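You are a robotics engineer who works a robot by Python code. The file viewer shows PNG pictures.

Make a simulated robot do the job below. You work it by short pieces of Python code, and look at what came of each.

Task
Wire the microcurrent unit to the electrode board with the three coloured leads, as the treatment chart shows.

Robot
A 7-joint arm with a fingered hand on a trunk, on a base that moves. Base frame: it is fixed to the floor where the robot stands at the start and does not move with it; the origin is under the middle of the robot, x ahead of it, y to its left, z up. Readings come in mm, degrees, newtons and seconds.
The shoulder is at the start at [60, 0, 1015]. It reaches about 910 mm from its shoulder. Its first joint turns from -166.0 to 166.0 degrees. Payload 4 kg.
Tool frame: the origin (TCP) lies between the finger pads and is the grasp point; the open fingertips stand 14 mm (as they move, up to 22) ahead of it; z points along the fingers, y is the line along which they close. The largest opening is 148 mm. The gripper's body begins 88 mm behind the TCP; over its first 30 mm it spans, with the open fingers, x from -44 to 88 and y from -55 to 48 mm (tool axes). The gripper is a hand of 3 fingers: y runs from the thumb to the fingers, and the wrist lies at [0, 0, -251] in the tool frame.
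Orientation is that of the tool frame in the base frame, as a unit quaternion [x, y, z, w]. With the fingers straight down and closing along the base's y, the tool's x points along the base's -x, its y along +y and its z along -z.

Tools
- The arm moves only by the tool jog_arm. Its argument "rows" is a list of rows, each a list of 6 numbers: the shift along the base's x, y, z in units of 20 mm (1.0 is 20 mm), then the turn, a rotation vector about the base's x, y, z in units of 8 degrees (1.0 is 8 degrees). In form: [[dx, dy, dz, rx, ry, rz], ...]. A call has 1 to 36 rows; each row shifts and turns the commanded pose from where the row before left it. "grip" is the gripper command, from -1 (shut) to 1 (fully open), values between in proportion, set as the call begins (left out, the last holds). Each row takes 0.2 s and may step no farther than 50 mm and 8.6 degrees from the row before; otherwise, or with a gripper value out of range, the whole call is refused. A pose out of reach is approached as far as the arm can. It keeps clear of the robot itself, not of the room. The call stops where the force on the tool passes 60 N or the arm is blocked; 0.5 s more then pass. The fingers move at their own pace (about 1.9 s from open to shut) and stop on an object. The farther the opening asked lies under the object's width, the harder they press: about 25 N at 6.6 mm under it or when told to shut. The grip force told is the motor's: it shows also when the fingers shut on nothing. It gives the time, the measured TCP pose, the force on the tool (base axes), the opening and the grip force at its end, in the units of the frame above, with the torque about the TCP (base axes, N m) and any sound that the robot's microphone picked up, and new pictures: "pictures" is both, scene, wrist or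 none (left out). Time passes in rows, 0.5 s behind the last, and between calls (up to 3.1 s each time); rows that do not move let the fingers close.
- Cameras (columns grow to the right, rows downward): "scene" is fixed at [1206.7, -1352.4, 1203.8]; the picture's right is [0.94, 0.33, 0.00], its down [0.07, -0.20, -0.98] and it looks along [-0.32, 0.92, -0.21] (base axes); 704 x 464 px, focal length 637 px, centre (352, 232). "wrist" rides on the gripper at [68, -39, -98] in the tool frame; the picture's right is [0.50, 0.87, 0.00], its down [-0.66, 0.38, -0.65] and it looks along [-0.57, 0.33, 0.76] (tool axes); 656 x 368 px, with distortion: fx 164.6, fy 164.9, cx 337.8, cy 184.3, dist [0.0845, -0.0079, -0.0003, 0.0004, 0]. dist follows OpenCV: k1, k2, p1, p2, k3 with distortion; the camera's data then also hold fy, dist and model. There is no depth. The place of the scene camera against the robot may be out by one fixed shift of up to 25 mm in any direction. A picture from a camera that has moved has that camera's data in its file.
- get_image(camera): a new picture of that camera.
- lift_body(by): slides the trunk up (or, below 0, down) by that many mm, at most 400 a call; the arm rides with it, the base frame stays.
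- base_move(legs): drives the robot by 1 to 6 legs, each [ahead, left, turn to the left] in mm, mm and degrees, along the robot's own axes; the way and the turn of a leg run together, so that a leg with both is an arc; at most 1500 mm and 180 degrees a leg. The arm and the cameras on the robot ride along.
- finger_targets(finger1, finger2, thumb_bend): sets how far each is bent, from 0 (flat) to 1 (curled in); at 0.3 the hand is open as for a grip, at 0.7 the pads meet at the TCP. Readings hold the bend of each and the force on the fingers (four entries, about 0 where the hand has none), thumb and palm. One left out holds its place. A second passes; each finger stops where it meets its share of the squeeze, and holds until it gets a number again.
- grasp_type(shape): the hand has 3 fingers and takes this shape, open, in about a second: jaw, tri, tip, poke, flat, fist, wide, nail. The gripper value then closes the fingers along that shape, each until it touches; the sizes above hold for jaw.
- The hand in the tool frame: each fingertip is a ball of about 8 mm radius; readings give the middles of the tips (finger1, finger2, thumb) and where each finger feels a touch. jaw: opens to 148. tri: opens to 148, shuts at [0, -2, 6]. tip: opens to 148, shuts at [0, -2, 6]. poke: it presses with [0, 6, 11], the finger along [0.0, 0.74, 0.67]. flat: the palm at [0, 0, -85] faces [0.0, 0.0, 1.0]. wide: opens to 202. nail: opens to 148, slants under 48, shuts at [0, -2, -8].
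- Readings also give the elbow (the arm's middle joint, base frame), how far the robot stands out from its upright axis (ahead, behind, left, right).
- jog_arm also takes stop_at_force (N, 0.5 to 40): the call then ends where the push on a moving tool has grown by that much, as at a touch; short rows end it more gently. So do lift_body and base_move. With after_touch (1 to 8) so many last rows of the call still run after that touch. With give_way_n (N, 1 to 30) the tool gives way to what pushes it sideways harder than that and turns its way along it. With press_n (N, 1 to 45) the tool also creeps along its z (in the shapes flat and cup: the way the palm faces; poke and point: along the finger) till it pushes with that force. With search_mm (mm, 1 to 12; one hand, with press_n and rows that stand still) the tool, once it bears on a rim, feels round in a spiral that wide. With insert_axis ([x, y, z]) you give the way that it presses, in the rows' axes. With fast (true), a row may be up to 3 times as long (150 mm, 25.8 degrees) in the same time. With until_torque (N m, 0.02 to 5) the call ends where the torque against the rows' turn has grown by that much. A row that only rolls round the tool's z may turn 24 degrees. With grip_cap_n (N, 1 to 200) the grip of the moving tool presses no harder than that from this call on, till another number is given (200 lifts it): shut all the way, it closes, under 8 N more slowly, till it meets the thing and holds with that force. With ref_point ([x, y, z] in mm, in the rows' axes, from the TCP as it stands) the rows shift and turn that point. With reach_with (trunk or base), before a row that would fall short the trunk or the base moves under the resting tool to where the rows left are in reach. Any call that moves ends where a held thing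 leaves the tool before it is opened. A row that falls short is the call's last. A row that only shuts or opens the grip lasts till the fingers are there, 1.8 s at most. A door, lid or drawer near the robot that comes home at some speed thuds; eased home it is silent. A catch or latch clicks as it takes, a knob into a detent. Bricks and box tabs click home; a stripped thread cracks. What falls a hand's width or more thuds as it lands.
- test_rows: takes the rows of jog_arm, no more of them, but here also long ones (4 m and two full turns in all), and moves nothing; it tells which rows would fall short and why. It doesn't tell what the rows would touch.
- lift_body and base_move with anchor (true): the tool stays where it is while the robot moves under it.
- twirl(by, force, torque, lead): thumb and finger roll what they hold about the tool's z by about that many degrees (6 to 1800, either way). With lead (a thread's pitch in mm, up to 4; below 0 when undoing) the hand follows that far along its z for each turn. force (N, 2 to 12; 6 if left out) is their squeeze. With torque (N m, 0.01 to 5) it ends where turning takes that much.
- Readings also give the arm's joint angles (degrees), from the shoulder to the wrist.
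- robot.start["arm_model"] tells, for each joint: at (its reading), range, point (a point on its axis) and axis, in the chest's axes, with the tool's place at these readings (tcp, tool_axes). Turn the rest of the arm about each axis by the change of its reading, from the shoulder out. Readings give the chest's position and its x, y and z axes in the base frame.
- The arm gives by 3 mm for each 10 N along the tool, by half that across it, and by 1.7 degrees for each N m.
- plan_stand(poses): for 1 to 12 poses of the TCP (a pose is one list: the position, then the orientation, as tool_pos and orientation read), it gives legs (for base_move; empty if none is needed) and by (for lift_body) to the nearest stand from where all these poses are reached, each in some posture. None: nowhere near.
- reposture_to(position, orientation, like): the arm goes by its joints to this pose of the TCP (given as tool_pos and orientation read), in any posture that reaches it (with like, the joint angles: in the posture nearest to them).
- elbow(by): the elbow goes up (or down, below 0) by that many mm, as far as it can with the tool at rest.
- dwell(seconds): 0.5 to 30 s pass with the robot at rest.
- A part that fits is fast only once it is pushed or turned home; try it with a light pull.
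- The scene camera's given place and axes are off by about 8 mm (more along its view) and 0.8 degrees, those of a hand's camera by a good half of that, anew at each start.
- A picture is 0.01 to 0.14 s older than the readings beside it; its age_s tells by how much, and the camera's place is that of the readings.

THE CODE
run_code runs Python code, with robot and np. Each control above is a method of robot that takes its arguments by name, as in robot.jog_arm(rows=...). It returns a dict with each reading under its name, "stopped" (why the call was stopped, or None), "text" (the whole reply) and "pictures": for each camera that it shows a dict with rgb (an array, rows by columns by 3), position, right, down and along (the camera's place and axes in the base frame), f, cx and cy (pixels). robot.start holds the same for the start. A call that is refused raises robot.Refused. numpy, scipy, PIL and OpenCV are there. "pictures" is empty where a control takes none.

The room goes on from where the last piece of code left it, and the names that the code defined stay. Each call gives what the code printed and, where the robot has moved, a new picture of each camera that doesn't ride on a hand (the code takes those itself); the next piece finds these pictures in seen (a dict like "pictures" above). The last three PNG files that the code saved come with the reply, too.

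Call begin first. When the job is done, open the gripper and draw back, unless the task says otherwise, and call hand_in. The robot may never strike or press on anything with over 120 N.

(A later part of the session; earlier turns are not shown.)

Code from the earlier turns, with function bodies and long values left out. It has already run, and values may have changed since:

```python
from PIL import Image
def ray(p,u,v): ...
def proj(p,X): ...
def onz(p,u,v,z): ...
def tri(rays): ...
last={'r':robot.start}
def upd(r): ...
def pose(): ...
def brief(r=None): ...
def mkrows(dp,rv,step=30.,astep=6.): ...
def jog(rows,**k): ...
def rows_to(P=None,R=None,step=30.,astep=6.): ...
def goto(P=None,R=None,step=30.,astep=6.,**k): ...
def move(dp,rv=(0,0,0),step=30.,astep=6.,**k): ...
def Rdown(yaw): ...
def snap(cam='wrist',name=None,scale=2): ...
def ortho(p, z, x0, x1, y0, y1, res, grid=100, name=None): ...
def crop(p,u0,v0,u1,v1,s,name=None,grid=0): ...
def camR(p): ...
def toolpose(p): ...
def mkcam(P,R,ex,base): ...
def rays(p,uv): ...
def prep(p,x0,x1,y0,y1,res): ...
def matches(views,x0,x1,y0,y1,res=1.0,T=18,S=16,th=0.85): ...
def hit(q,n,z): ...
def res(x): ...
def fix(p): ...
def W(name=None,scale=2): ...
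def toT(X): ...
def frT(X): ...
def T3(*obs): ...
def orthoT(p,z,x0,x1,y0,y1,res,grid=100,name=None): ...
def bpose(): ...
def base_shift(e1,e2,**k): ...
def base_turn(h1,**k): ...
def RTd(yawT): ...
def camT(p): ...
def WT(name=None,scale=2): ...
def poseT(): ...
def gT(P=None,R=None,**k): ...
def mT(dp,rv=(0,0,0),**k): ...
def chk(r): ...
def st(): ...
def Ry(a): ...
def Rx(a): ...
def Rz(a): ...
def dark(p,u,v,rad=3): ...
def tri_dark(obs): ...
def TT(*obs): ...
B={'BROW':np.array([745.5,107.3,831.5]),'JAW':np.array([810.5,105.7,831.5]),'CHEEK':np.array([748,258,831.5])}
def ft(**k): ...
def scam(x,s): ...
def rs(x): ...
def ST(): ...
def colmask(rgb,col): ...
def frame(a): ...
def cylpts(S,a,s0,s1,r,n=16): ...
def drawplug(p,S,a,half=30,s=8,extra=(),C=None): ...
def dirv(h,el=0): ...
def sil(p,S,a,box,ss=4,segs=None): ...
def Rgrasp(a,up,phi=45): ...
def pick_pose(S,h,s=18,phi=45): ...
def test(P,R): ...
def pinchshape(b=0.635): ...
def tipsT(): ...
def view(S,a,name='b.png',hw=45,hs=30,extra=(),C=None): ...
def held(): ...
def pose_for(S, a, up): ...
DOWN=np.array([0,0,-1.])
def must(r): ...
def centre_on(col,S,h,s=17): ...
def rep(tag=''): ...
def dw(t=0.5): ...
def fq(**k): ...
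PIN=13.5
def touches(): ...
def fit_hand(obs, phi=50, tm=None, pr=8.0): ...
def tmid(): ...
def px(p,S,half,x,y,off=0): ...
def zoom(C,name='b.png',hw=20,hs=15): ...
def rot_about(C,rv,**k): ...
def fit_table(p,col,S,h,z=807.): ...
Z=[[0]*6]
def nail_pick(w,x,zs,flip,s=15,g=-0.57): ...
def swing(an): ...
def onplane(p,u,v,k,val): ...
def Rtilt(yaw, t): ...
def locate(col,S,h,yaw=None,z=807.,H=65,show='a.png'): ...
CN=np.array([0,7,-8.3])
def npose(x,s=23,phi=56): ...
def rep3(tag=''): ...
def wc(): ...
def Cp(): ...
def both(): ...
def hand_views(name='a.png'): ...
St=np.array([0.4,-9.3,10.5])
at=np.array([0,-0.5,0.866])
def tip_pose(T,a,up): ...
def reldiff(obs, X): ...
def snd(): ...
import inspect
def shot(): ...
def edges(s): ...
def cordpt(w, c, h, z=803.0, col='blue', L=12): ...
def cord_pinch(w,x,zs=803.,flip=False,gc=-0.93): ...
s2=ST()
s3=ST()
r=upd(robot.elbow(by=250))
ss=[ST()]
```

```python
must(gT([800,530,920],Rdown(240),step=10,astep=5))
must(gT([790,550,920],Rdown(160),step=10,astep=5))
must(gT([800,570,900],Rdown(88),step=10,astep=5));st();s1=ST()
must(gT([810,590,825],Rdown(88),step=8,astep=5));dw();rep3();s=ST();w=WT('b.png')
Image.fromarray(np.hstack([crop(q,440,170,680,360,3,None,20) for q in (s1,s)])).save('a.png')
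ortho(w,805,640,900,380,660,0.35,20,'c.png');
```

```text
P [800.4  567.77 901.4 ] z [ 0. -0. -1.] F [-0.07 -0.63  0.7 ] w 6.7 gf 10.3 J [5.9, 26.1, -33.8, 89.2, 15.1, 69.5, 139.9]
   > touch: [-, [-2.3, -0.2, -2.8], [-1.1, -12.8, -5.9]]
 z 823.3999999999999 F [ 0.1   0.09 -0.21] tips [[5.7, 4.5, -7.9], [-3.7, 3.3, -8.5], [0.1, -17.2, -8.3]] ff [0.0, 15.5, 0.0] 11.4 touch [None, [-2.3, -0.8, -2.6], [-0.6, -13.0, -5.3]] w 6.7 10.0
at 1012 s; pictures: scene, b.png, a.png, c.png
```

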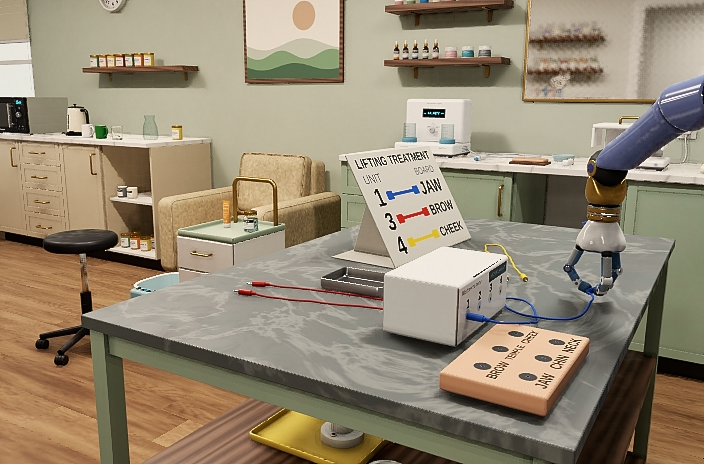

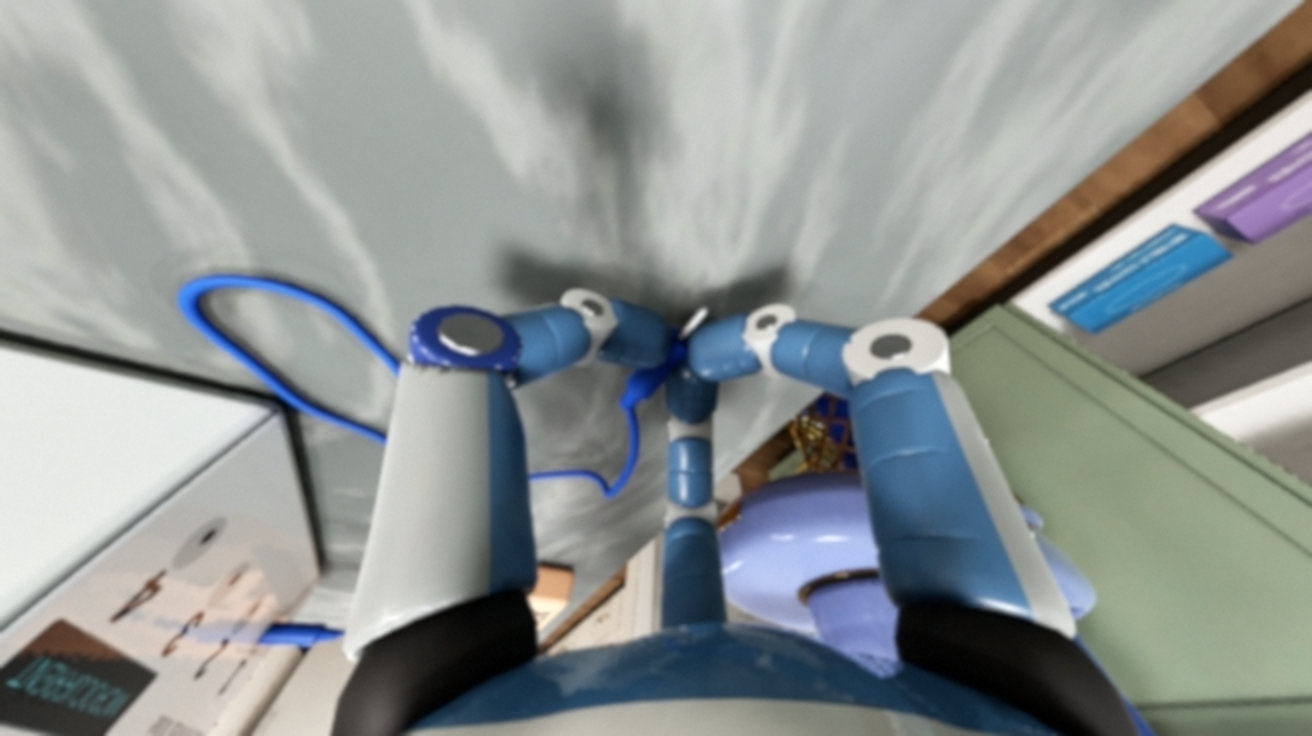

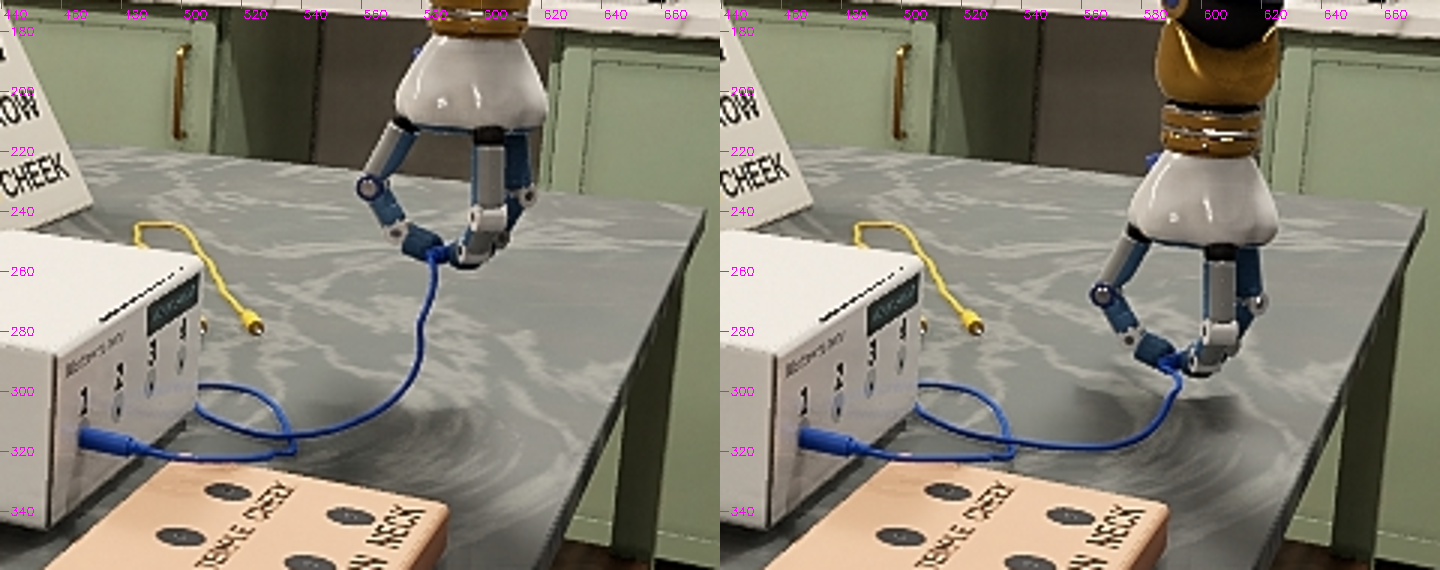

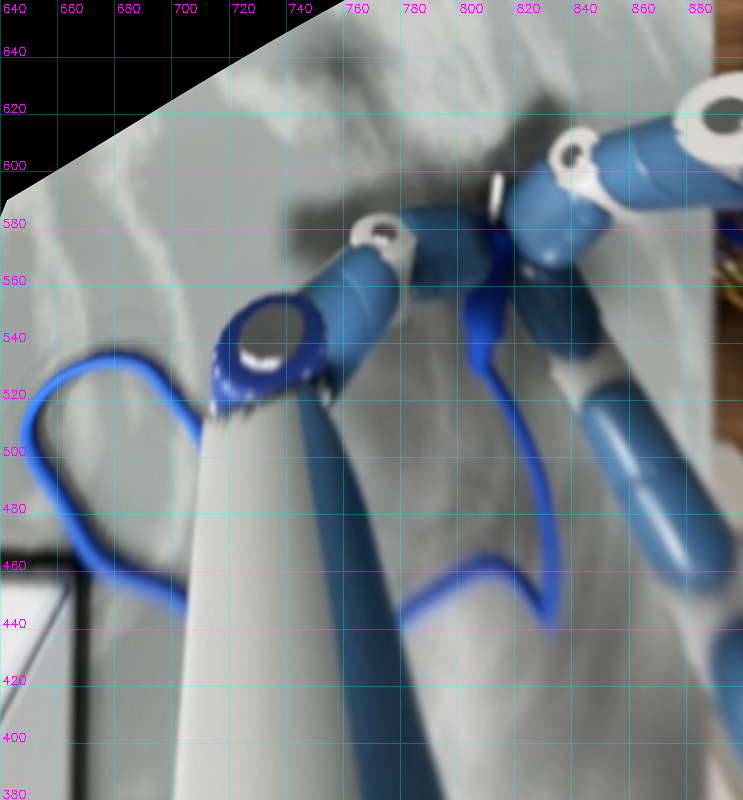

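```python
must(mT([-5,0,-12],step=4));mT([0,0,-20],step=1.5,stop_at_force=2);rep3('down')
must(jog(Z*6,grip=-0.55));must(mT([0,0,25],step=4));must(mT([0,0,45],step=10))
upd(robot.grasp_type(shape='wide'))
must(gT([805,575,872],Rdown(100),step=10,astep=6));dw();w=WT('b.png')
ortho(w,805,640,900,380,660,0.35,20,'c.png');
```

```text
! stopped in row 9: the force on the tool changed by as much as was asked; the commanded pose now lies on the row's line, as far along as the tool got
down z 803.5999999999999 F [-0.15 -0.24  1.9 ] tips [[5.7, 4.5, -7.9], [-3.7, 3.3, -8.5], [0.1, -17.2, -8.3]] ff [0.1, 15.9, 0.0] 11.8 touch [None, [-2.1, 0.1, -3.0], [-0.8, -13.1, -6.3]] w 6.8 10.3
at 1023 s; pictures: scene, b.png, c.png
```

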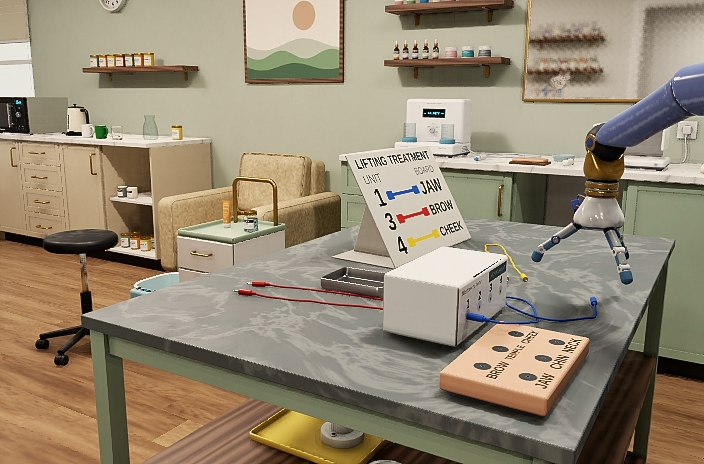

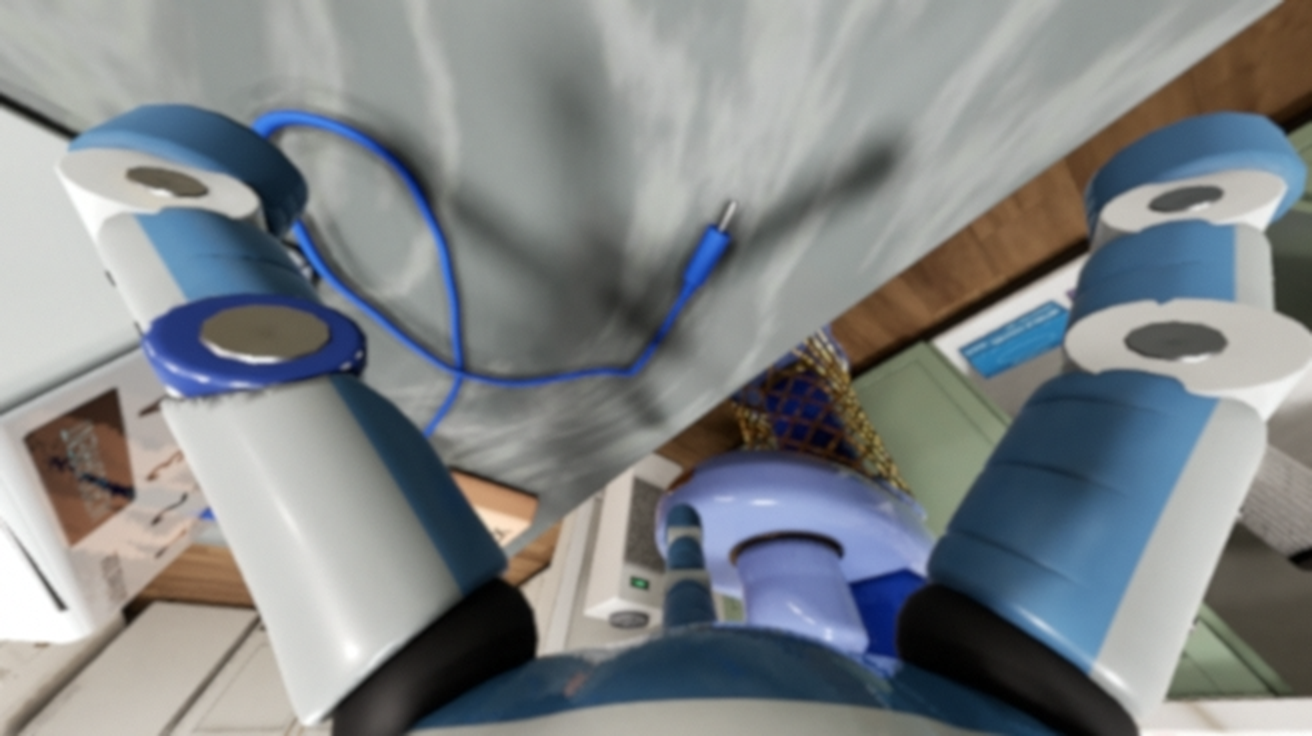

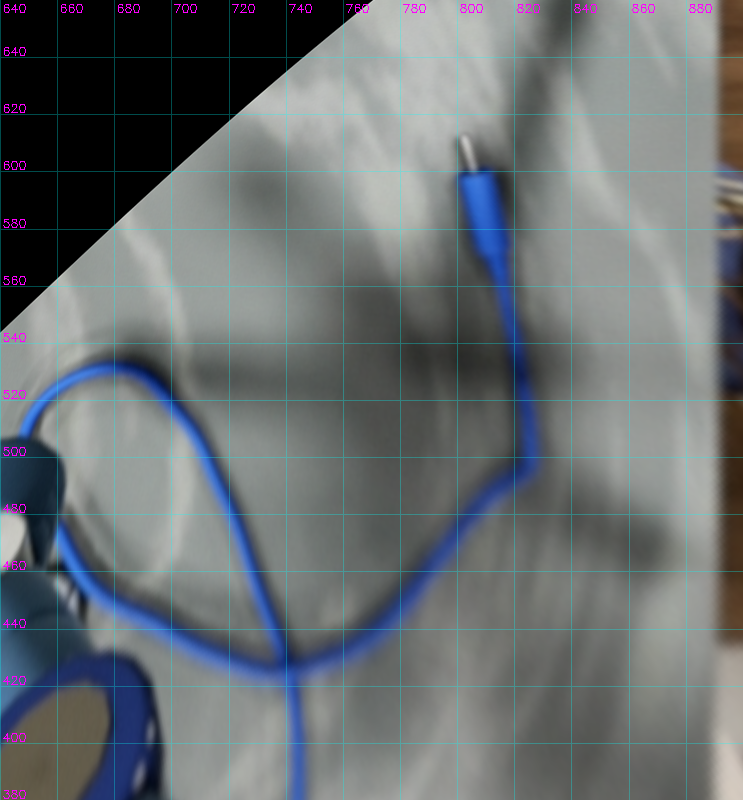

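```python
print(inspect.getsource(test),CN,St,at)
must(mT([0,0,30],step=10))
for yw in (190,280): must(gT(None,Rdown(yw),astep=8))
x=locate('blue',(806,599),104,yaw=14);st()
Pp,Rp=npose(x,s=23,phi=56);print(Pp);test(Pp+[0,0,60],Rp)
```

```text
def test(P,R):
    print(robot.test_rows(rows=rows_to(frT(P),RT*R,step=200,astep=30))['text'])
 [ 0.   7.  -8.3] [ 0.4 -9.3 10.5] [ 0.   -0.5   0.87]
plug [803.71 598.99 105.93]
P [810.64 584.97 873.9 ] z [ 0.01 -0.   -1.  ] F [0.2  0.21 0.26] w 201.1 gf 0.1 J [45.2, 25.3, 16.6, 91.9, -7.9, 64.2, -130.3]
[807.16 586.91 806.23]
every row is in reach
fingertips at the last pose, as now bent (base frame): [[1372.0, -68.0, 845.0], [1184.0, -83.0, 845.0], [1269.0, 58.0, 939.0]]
at 1035 s; pictures: scene, a.png
```

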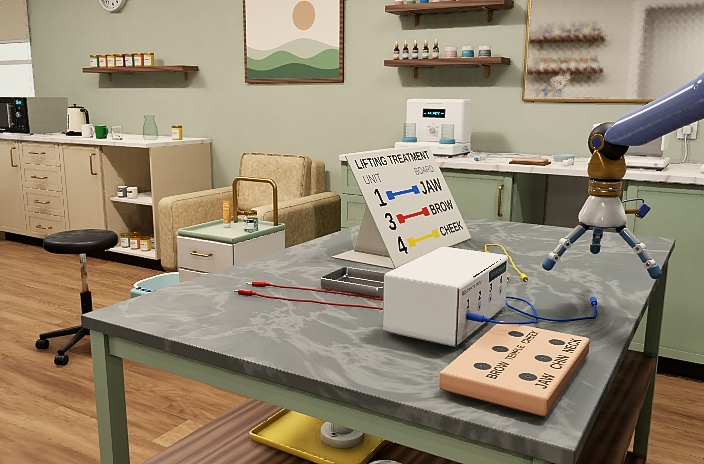

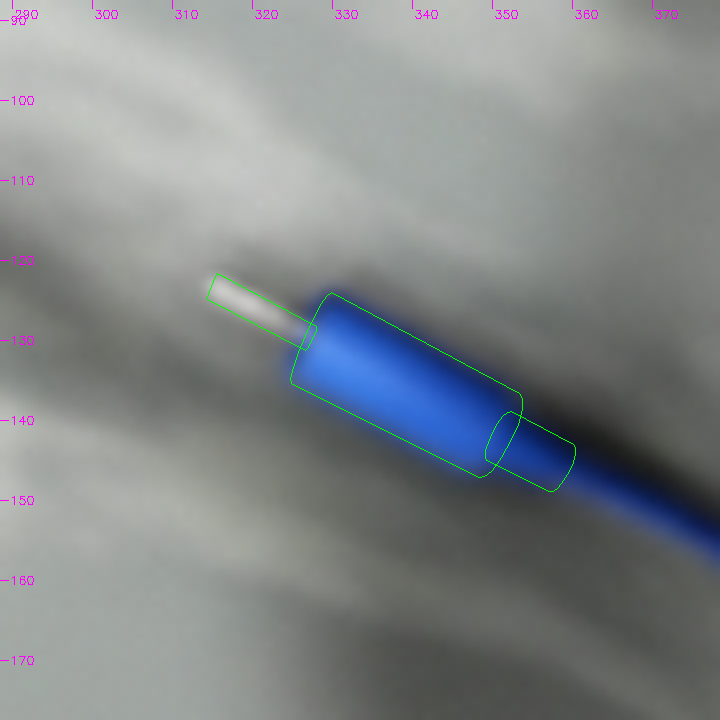

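```python
def tp_hover(x,s=23,dz=0.):
    upd(robot.grasp_type(shape='nail'));jog(Z*10,grip=-0.68,grip_cap_n=5)
    Pp,Rp=npose(x,s=s,phi=56);Pp=Pp+[0,0,dz]
    must(gT(Pp+[0,0,60],Rp,step=10,astep=5));must(gT(Pp+[0,0,16],Rp,step=6));dw()
    S_=np.array([x[0],x[1],807.+dz]);a_=dirv(x[2]);w,s_=view(S_,a_,'b.png');st()
    d=S_-a_*s-(w['P']+w['R'].apply(CN));print('d',d);return w,d
w,d=tp_hover(x)
```

```text
P [807.56 586.97 822.3 ] z [-0.15  0.53 -0.83] F [-0.2   0.32  0.2 ] w 23.9 gf 0.0 J [22.1, 19.6, 3.5, 118.9, -56.7, 34.7, -78.1]
d [ -1.18  -0.33 -18.98]
at 1045 s; pictures: scene, b.png
```

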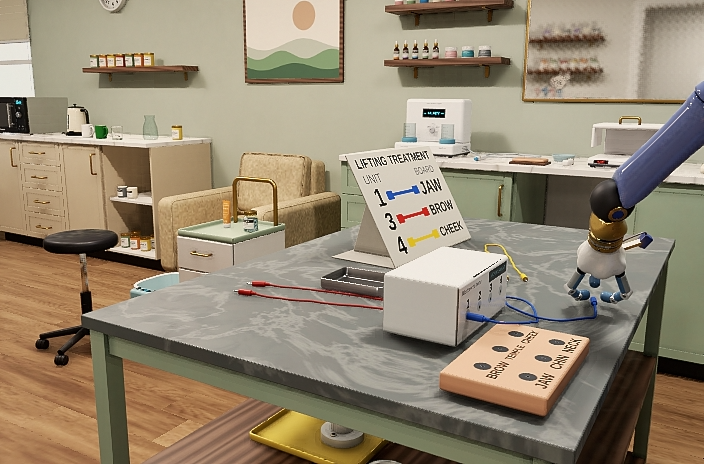

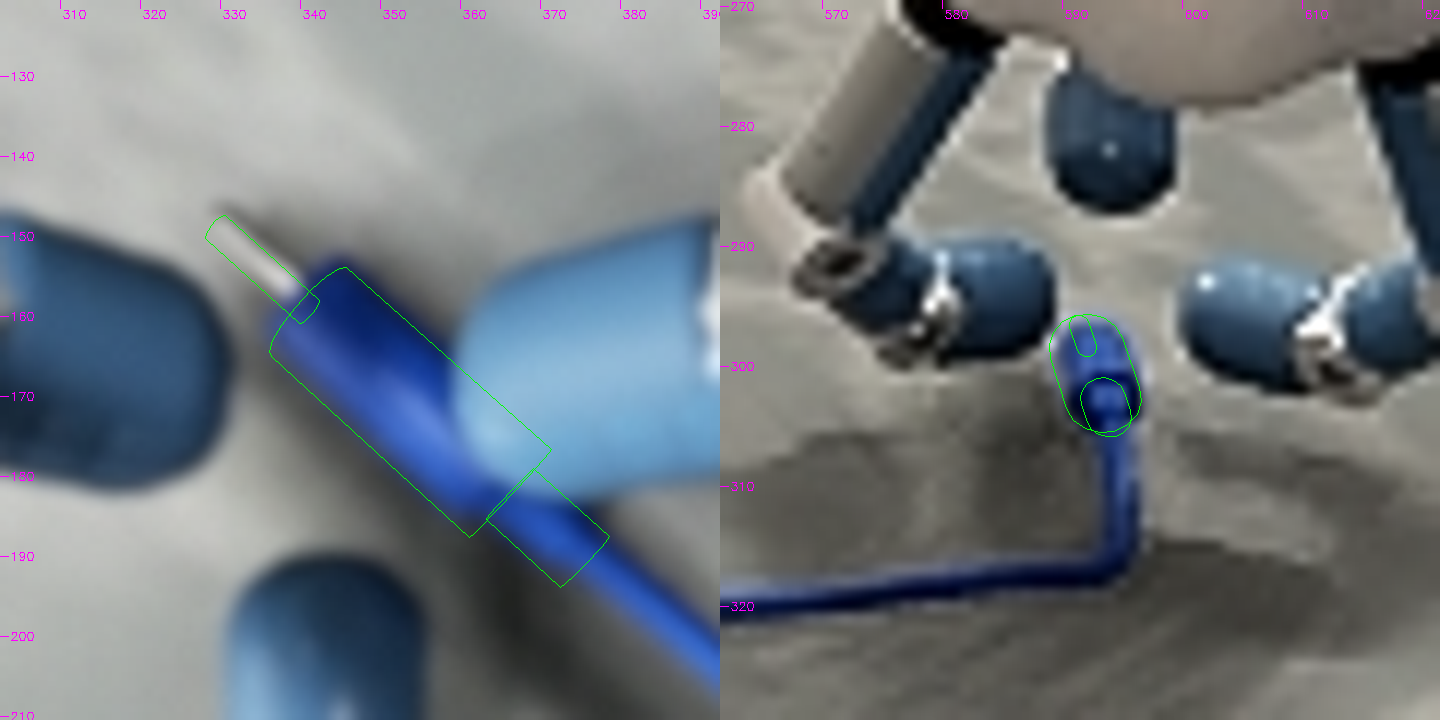

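```python
def tp_grab(d):
    must(mT([d[0],d[1],0],step=2));mT([0,0,-22],step=1,stop_at_force=2.5);rep3('touch')
    for g in (-0.78,-0.86,-0.93):
        jog(Z*3,grip=g,grip_cap_n=8);rep3(g)
    ims=[crop(WT(),305,135,371,201,7,None,5)]
    for i in range(3): must(mT([0,0,5],step=2.5))
    rep3('lift');ims.append(crop(WT(),305,135,371,201,7,None,5))
    for c in (11,14,18,24):
        jog(Z*3,grip=-1,grip_cap_n=c);rep3(c)
    ims.append(crop(WT(),305,135,371,201,7,None,5))
    Image.fromarray(np.hstack(ims)).save('a.png')
tp_grab([-2.2,-0.8])
```

```text
! stopped in row 17: the force on the tool changed by as much as was asked; the commanded pose now lies on the row's line, as far along as the tool got
touch z 807.7999999999998 F [-0.55  0.19  1.8 ] tips [[17.3, 10.0, -7.3], [-16.7, 9.8, -8.0], [0.2, -20.1, -8.3]] ff [0.7, 0.6, 0.1] 0.0 touch [[35.5, 25.1, -6.9], [-36.0, 24.7, -7.0], None] w 23.7 0.0
-0.78 z 807.5999999999999 F [ 0.07 -0.12  0.01] tips [[14.0, 8.3, -8.7], [-13.9, 7.2, -7.3], [-0.1, -15.1, -8.1]] ff [0.2, 0.0, 0.1] 0.1 touch None w 15.3 0.1
-0.86 z 807.6999999999999 F [-0.11  0.33  0.09] tips [[12.6, 5.4, -9.2], [-12.1, 5.4, -8.9], [-0.4, -9.5, -10.4]] ff [5.3, 5.4, 0.0] 2.5 touch [[5.4, 5.5, -2.8], [-5.5, 5.9, -1.8], [-0.1, -4.1, -4.4]] w 12.1 7.2
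-0.93 z 807.5999999999999 F [ 0.13 -0.   -0.03] tips [[12.6, 5.4, -9.2], [-12.1, 5.4, -8.9], [0.0, -11.0, -11.4]] ff [5.5, 5.3, 0.1] 1.5 touch [[5.1, 5.3, -3.4], [-4.3, 6.2, -3.6], [0.1, -4.4, -2.4]] w 12.0 7.6
lift z 822.6999999999999 F [ 0.18 -0.37 -0.1 ] tips [[11.9, 4.4, -9.2], [-12.2, 3.7, -9.5], [0.0, -10.7, -11.2]] ff [5.4, 5.3, 0.0] 0.7 touch [[5.3, 5.8, -2.8], [-5.2, 5.6, -3.1], [-0.5, -3.8, -4.2]] w 11.4 7.9
11 z 822.6999999999999 F [-0.37 -0.15 -0.33] tips [[11.9, 4.4, -9.2], [-12.2, 3.7, -9.5], [0.1, -9.9, -11.9]] ff [7.5, 7.3, 0.0] 2.4 touch [[6.0, 6.5, -2.9], [-5.5, 5.1, -3.1], [0.4, -2.8, -6.7]] w 11.5 11.5
14 z 822.6999999999999 F [ 0.13  0.22 -0.22] tips [[11.9, 4.4, -9.2], [-12.2, 3.7, -9.5], [-0.6, -7.9, -12.9]] ff [10.0, 10.0, 0.0] 3.8 touch [[5.8, 6.3, -2.9], [-5.0, 5.5, -2.8], [0.1, -2.4, -7.0]] w 11.0 14.1
18 z 822.6999999999999 F [0.13 0.16 0.02] tips [[11.9, 4.4, -9.2], [-12.3, 2.6, -9.2], [0.0, -5.5, -13.9]] ff [14.3, 13.8, 0.0] 7.0 touch [[4.9, 6.2, -2.9], [-5.5, 5.3, -3.2], [0.4, -1.2, -7.5]] w 10.2 17.8
24 z 822.6999999999999 F [-0.03 -0.26  0.09] tips [[10.7, 4.5, -8.5], [-10.7, 3.7, -8.9], [-1.2, -5.1, -14.1]] ff [19.1, 20.4, 0.1] 11.5 touch [[5.1, 4.8, -5.0], [-4.8, 3.9, -5.0], [-0.4, -0.3, -9.6]] w 8.3 23.7
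at 1059 s; pictures: scene, a.png
```

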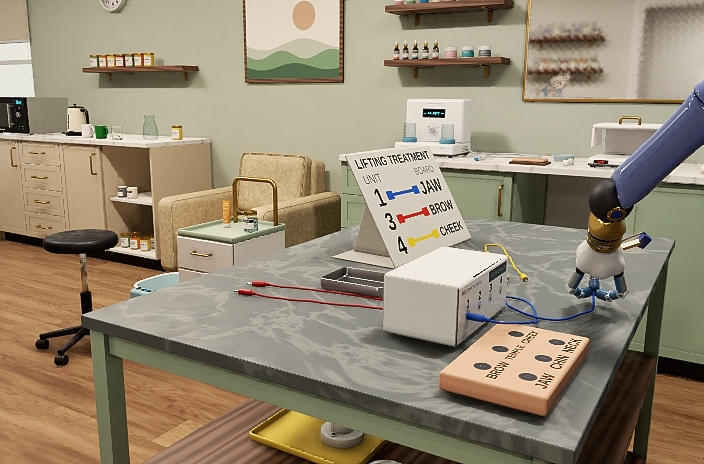

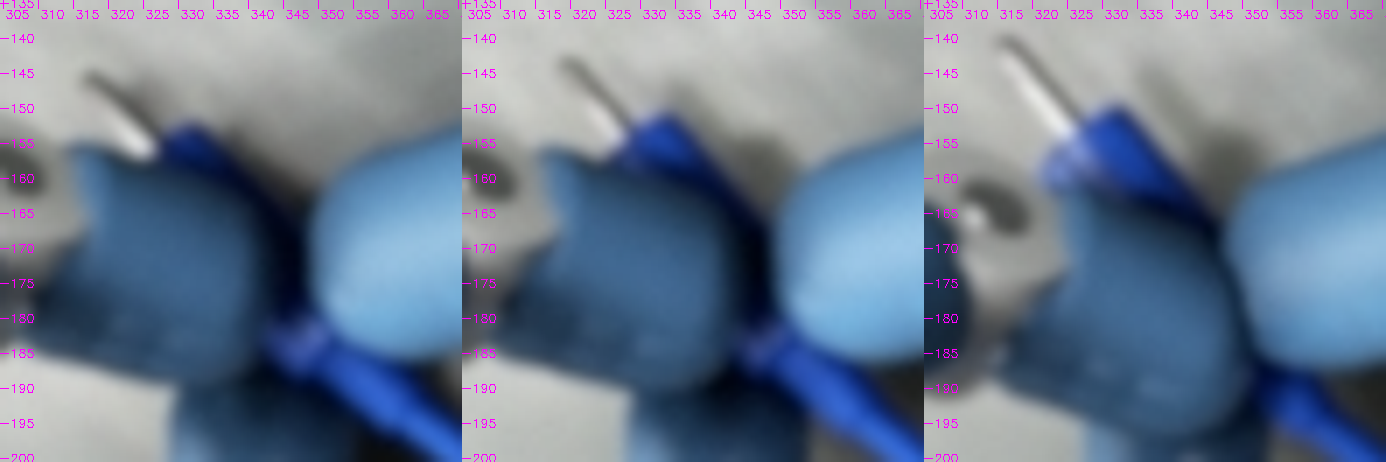

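```python
ims=[]
def wc2(): 
    w=WT();ims.append(crop(w,305,130,371,196,5,None,5));return w
must(mT([0,0,30],step=6));wc2();rep3()
jog(Z*3,grip=-1,grip_cap_n=16);wc2();rep3()
must(mT([0,-30,50],step=10));wc2()
Rb=Rgrasp(DOWN,dirv(35),40)
must(gT([810,480,960],Rb,step=8,astep=4));dw();w=wc2();rep3();st()
Image.fromarray(np.hstack(ims)).save('b.png')
w,s=hand_views('a.png')
```

```text
z 851.9999999999999 F [ 0.28 -0.86 -1.3 ] tips [[10.8, 3.5, -10.3], [-11.1, 2.8, -10.1], [-1.2, -5.1, -14.1]] ff [22.0, 22.7, 0.0] 11.5 touch [[5.7, 5.3, -5.3], [-4.6, 3.4, -5.3], [-0.1, 0.0, -10.3]] w 8.4 24.2
 z 851.8999999999999 F [0.3  0.14 0.19] tips [[10.9, 5.2, -10.0], [-11.3, 3.1, -9.4], [-0.4, -9.7, -10.0]] ff [18.0, 17.1, 0.0] 4.6 touch [[6.5, 4.7, -5.1], [-5.6, 4.1, -5.0], [1.1, -6.4, -5.5]] w 9.8 16.2
 z 961.8999999999999 F [-0.11 -0.06 -0.64] tips [[10.9, 5.2, -10.0], [-11.3, 3.1, -9.4], [-0.3, -8.0, -11.8]] ff [14.7, 14.7, 0.0] 2.5 touch [[6.0, 5.4, -4.3], [-5.4, 3.8, -5.0], [0.8, -4.3, -7.2]] w 9.9 15.8
P [806.98 480.02 961.9 ] z [-0.53 -0.36 -0.77] F [-0.11 -0.06 -0.64] w 9.9 gf 15.8 J [45.9, 4.9, 4.2, 113.8, 45.8, 59.5, -99.8]
   > touch: [[6.0, 5.4, -4.3], [-5.4, 3.8, -5.0], [0.8, -4.3, -7.2]]
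at 1069 s; pictures: scene, b.png, a.png
```

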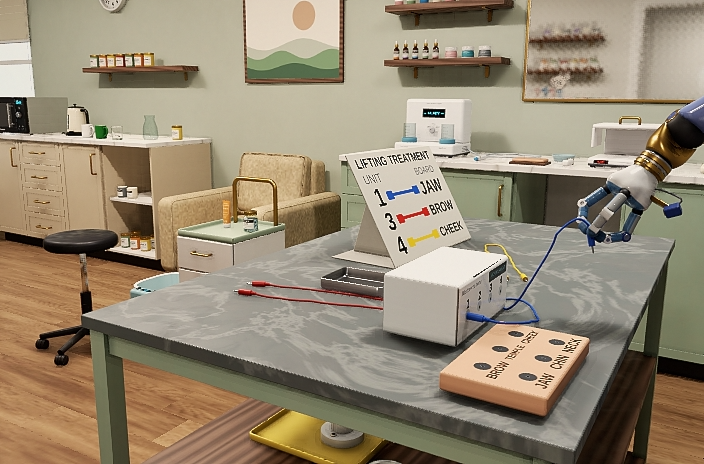

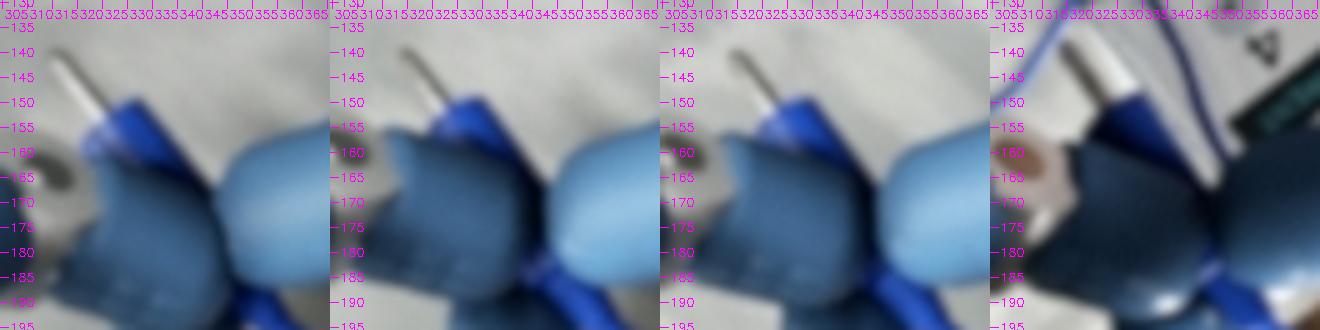

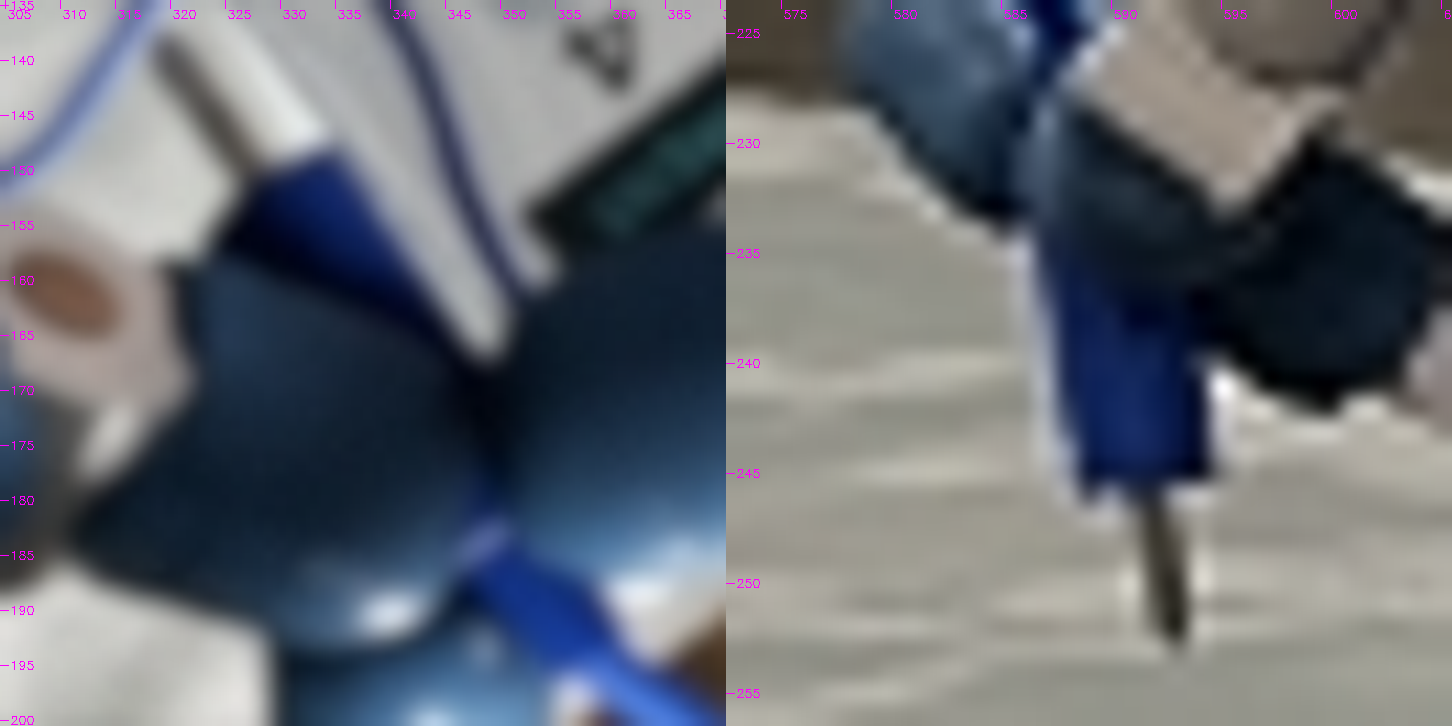

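```python
obs=[(w,w,-PIN,319.0,138.4),(w,w,0,329.0,153.8),(s,w,-PIN,593.1,252.8),(s,w,0,591.8,244.6)]
St,at=fit_hand(obs,phi=46,tm=np.array([0.3,3.2,-6.0]))
P,R=w['P'],w['R']
Image.fromarray(np.hstack([drawplug(w,P+R.apply(St),R.apply(at),36,10),drawplug(s,P+R.apply(St),R.apply(at),18,20)])).save('a.png')
print(St,at,(np.array([0.3,3.2,-6.0])-St)@at)
```

```text
S [  4.53 -15.61   9.67] phi,yaw [49.73 10.14] sd [0.46 0.34 0.7  1.84 1.75] rms 0.58 shift [ 0.12 -0.03 -0.18]
[  4.53 -15.61   9.67] [ 0.18 -0.75  0.64] -24.83948160606024
at 1069 s; pictures: a.png
```

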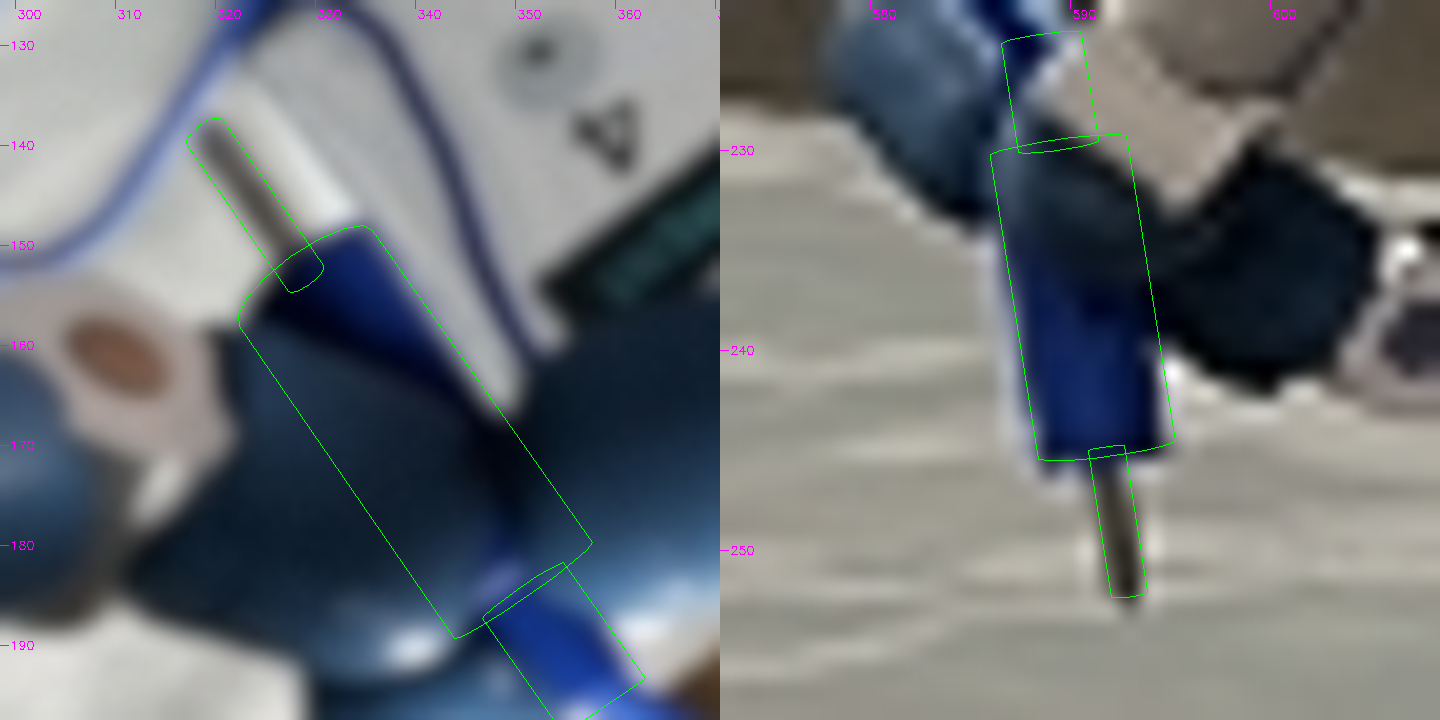

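```python
UB=dirv(25)
P,R=tip_pose([850,470,980],DOWN,UB);must(gT(P,R,step=8,astep=3));s1=ST()
base_shift(1290,150);s2=ST()
P,R=tip_pose([850,150,950],DOWN,UB);must(gT(P,R,step=8,astep=3));s3=ST()
P,R=tip_pose([B['JAW'][0],B['JAW'][1],831.5+40],DOWN,UB);must(gT(P,R,step=8,astep=3));dw();st();rep3()
w,s=hand_views('a.png');w=WT('c.png')
Image.fromarray(np.vstack([np.hstack([crop(q,440,200,680,400,3,None,20) for q in qq]) for qq in ((s1,s2),(s3,s))])).save('b.png')
```

```text
! heard: thud
   ! stopped in row 8: the held thing left the tool; the commanded pose is now the measured one
Traceback (most recent call last):
  File "code117", line 2, in <module>
    P,R=tip_pose([850,470,980],DOWN,UB);must(gT(P,R,step=8,astep=3));s1=ST()
                                        ~~~~^^^^^^^^^^^^^^^^^^^^^^^^
  File "code30", line 3, in must
    if r['stopped'] or 'out of reach' in r['text']: raise RuntimeError(r['stopped'] or 'reach')
                                                    ^^^^^^^^^^^^^^^^^^^^^^^^^^^^^^^^^^^^^^^^^^^
RuntimeError: stopped in row 8: the held thing left the tool; the commanded pose is now the measured one
at 1071 s; pictures: scene
```

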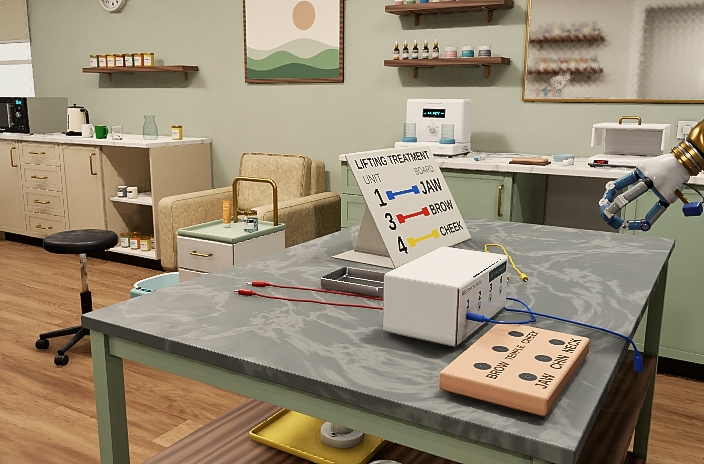

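```python
rep3()
upd(robot.grasp_type(shape='wide'))
must(gT([850,400,930],Rdown(-30),step=12,astep=6));dw();st()
w=WT('b.png');s=ST()
ortho(w,803,620,960,220,560,0.4,20,'a.png')
crop(s,490,280,660,390,8,'c.png',10);
```

```text
z 995.7999999999998 F [-0.28  0.35  0.2 ] tips [[7.2, 4.2, -6.5], [-7.0, 4.7, -7.2], [0.1, -8.1, -7.0]] ff [0.0, 0.1, 0.1] 0.0 touch None w 0.0 8.7
P [850.02 402.57 929.9 ] z [ 0.  0. -1.] F [ 0.13 -0.04  0.13] w 200.9 gf 0.1 J [34.3, 4.6, 23.8, 109.7, -2.3, 66.2, -69.2]
at 1075 s; pictures: scene, b.png, a.png, c.png
```

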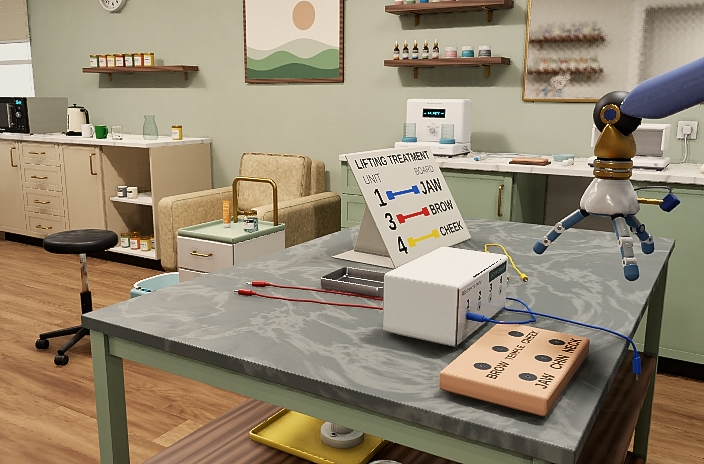

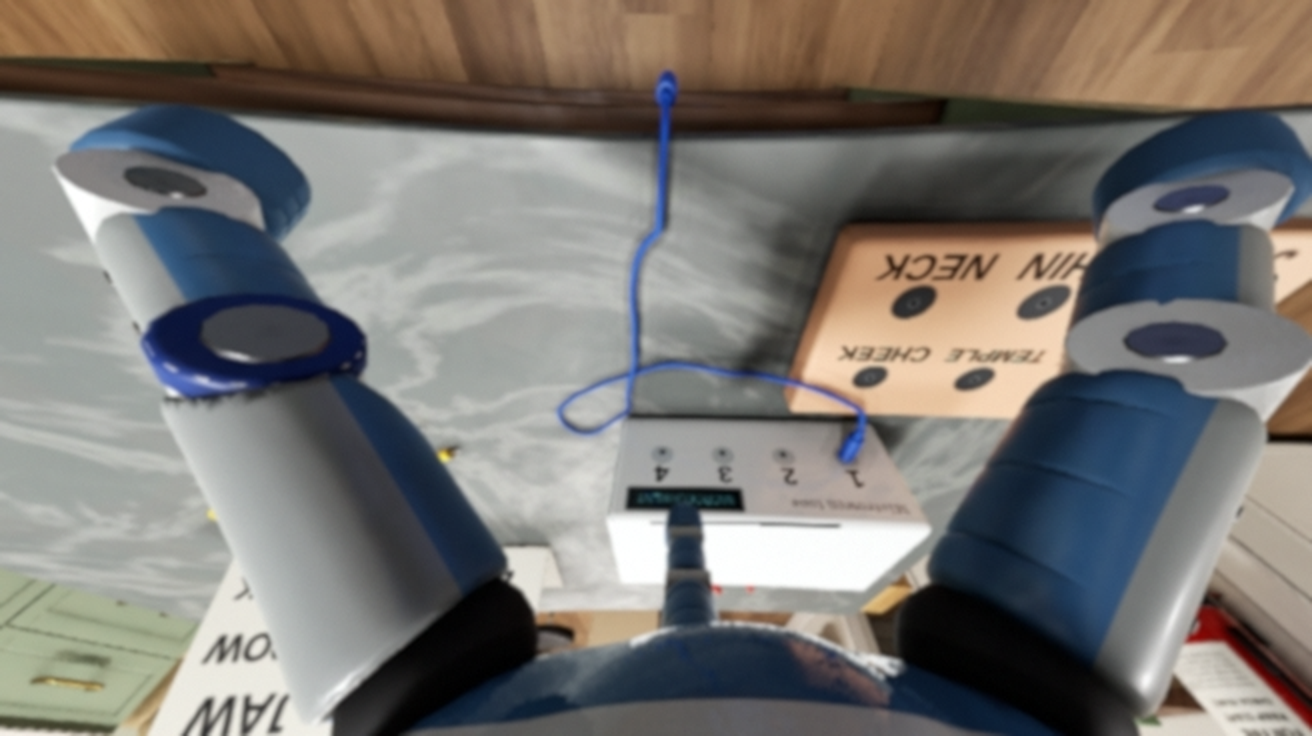

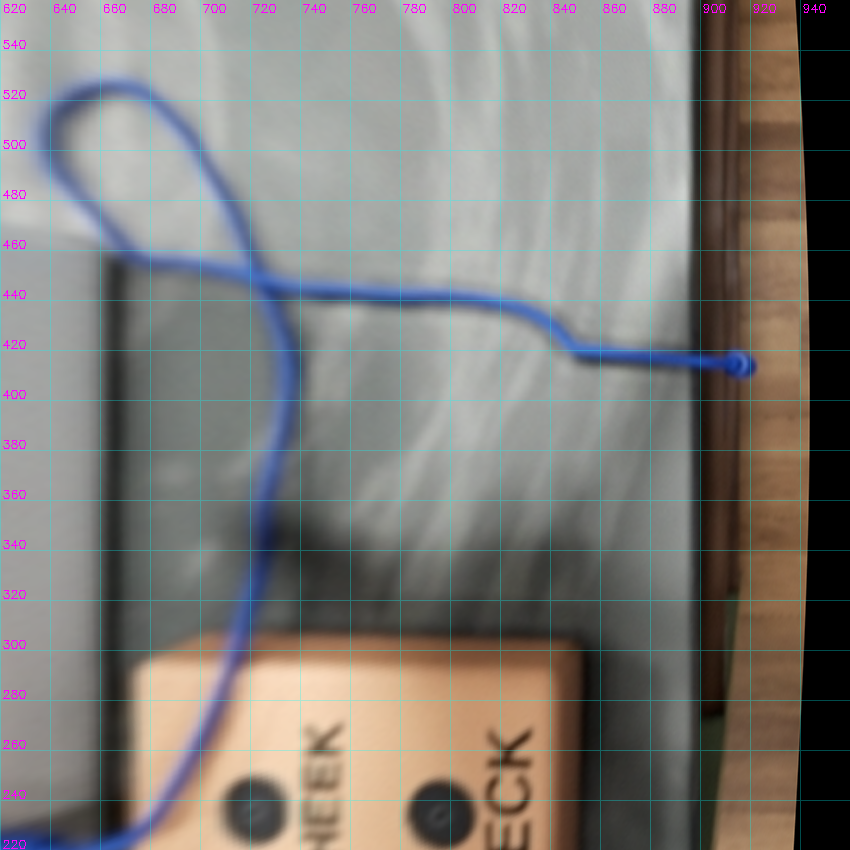

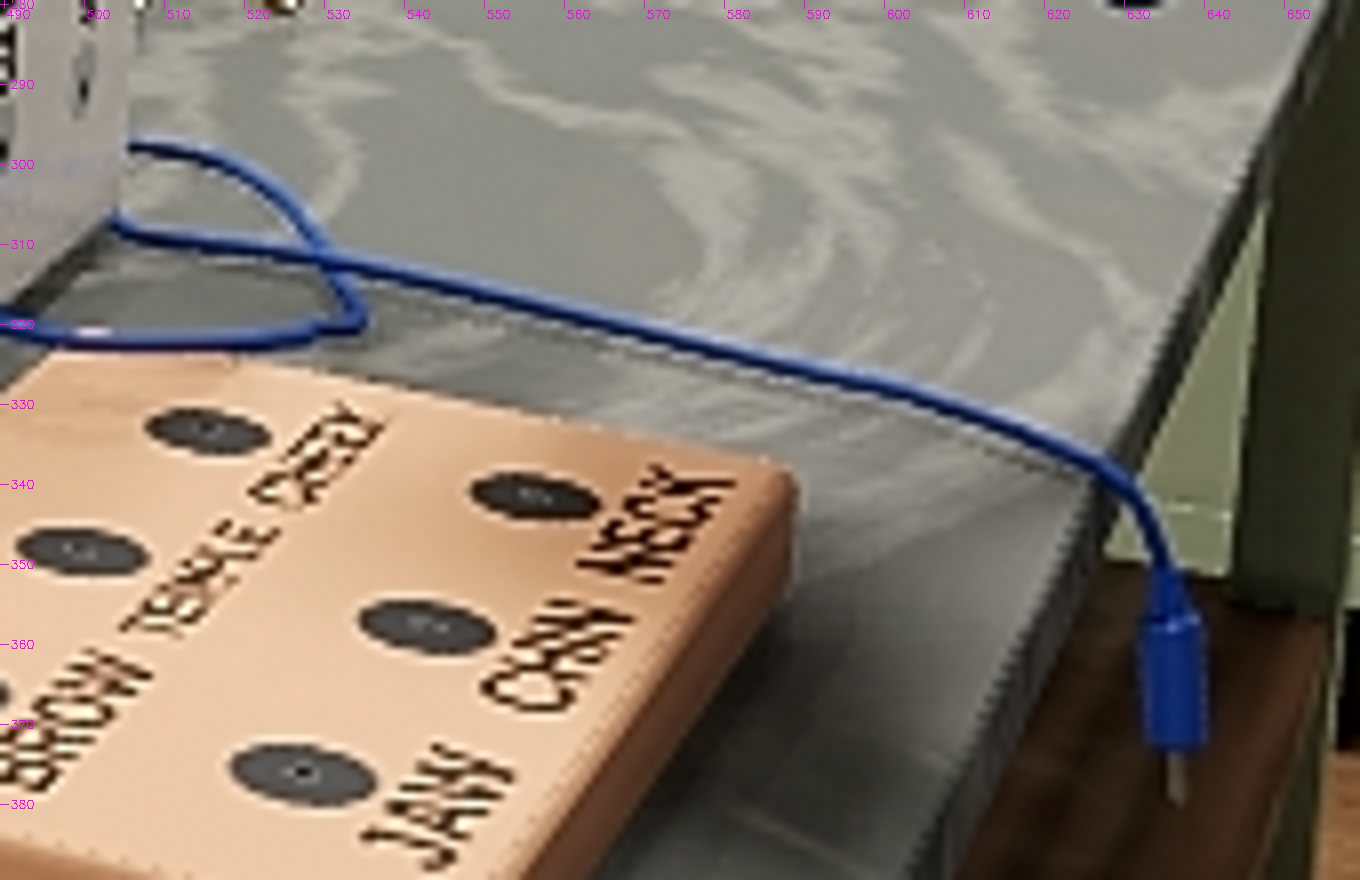

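```python
must(gT([812,436,875],Rdown(-8),step=12,astep=7));dw();w=WT()
x=cordpt(w,(812,439),-8,z=804);print(x)
cord_pinch(w,x,gc=-0.96)
s0=ST()
must(mT([-10,0,20],step=4));rep3();s1=ST()
must(mT([-20,10,50],step=6));rep3();s2=ST()
must(mT([-10,20,60],step=6));dw();rep3();s3=ST();w=WT('b.png')
Image.fromarray(np.vstack([np.hstack([crop(q,480,220,680,390,3,None,20) for q in qq]) for qq in ((s0,s1),(s2,s3))])).save('a.png')
```

```text
[812.   438.98  -8.15]
   ! stopped in row 12: the force on the tool changed by as much as was asked; the commanded pose now lies on the row's line, as far along as the tool got
shut z 800.2999999999998 F [-0.2   0.18  1.84] tips [[9.0, 5.1, -8.1], [-8.5, 5.5, -9.0], [-0.2, -10.0, -9.3]] ff [0.0, 0.4, 0.1] 2.1 touch [None, [-7.3, 4.7, -1.2], [0.2, -11.0, -1.3]] w 6.4 3.3
 z 818.0999999999999 F [0.45 0.3  0.7 ] tips [[7.9, 5.3, -8.9], [-8.0, 4.8, -8.4], [0.0, -11.2, -8.3]] ff [0.0, 0.1, 0.1] 0.0 touch None w 5.0 2.8
 z 868.0999999999999 F [-0.31 -0.47  0.  ] tips [[7.2, 5.2, -9.3], [-6.9, 5.2, -7.2], [0.0, -11.2, -8.3]] ff [0.0, 0.0, 0.0] 0.1 touch None w 3.5 2.6
   ! stopped in row 8: the held thing left the tool; the commanded pose is now the measured one
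Traceback (most recent call last):
  File "code119", line 7, in <module>
    must(mT([-10,20,60],step=6));dw();rep3();s3=ST();w=WT('b.png')
    ~~~~^^^^^^^^^^^^^^^^^^^^^^^^
  File "code30", line 3, in must
    if r['stopped'] or 'out of reach' in r['text']: raise RuntimeError(r['stopped'] or 'reach')
                                                    ^^^^^^^^^^^^^^^^^^^^^^^^^^^^^^^^^^^^^^^^^^^
RuntimeError: stopped in row 8: the held thing left the tool; the commanded pose is now the measured one
at 1097 s; pictures: scene
```

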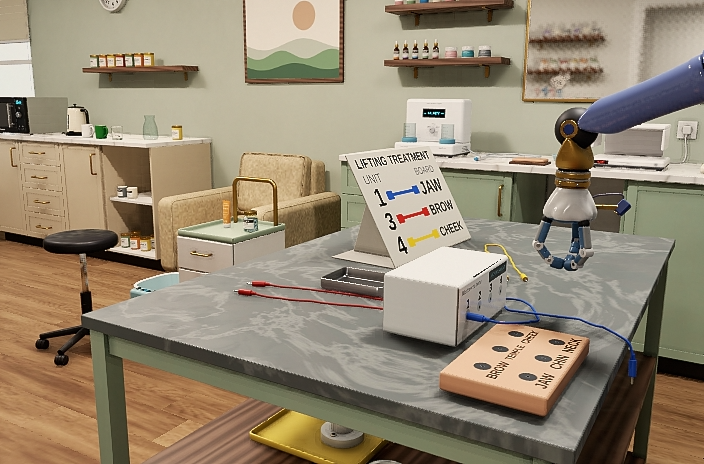

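```python
upd(robot.grasp_type(shape='wide'))
must(gT([830,420,880],Rdown(-15),step=12,astep=7));dw();w=WT();s=ST()
ortho(w,804,620,960,280,560,0.4,20,'a.png')
Image.fromarray(np.vstack([np.hstack([crop(q,480,220,680,390,3,None,20) for q in qq]) for qq in ((s0,s1),(s2,s))])).save('b.png')
```

```text
at 1101 s; pictures: scene, a.png, b.png
```

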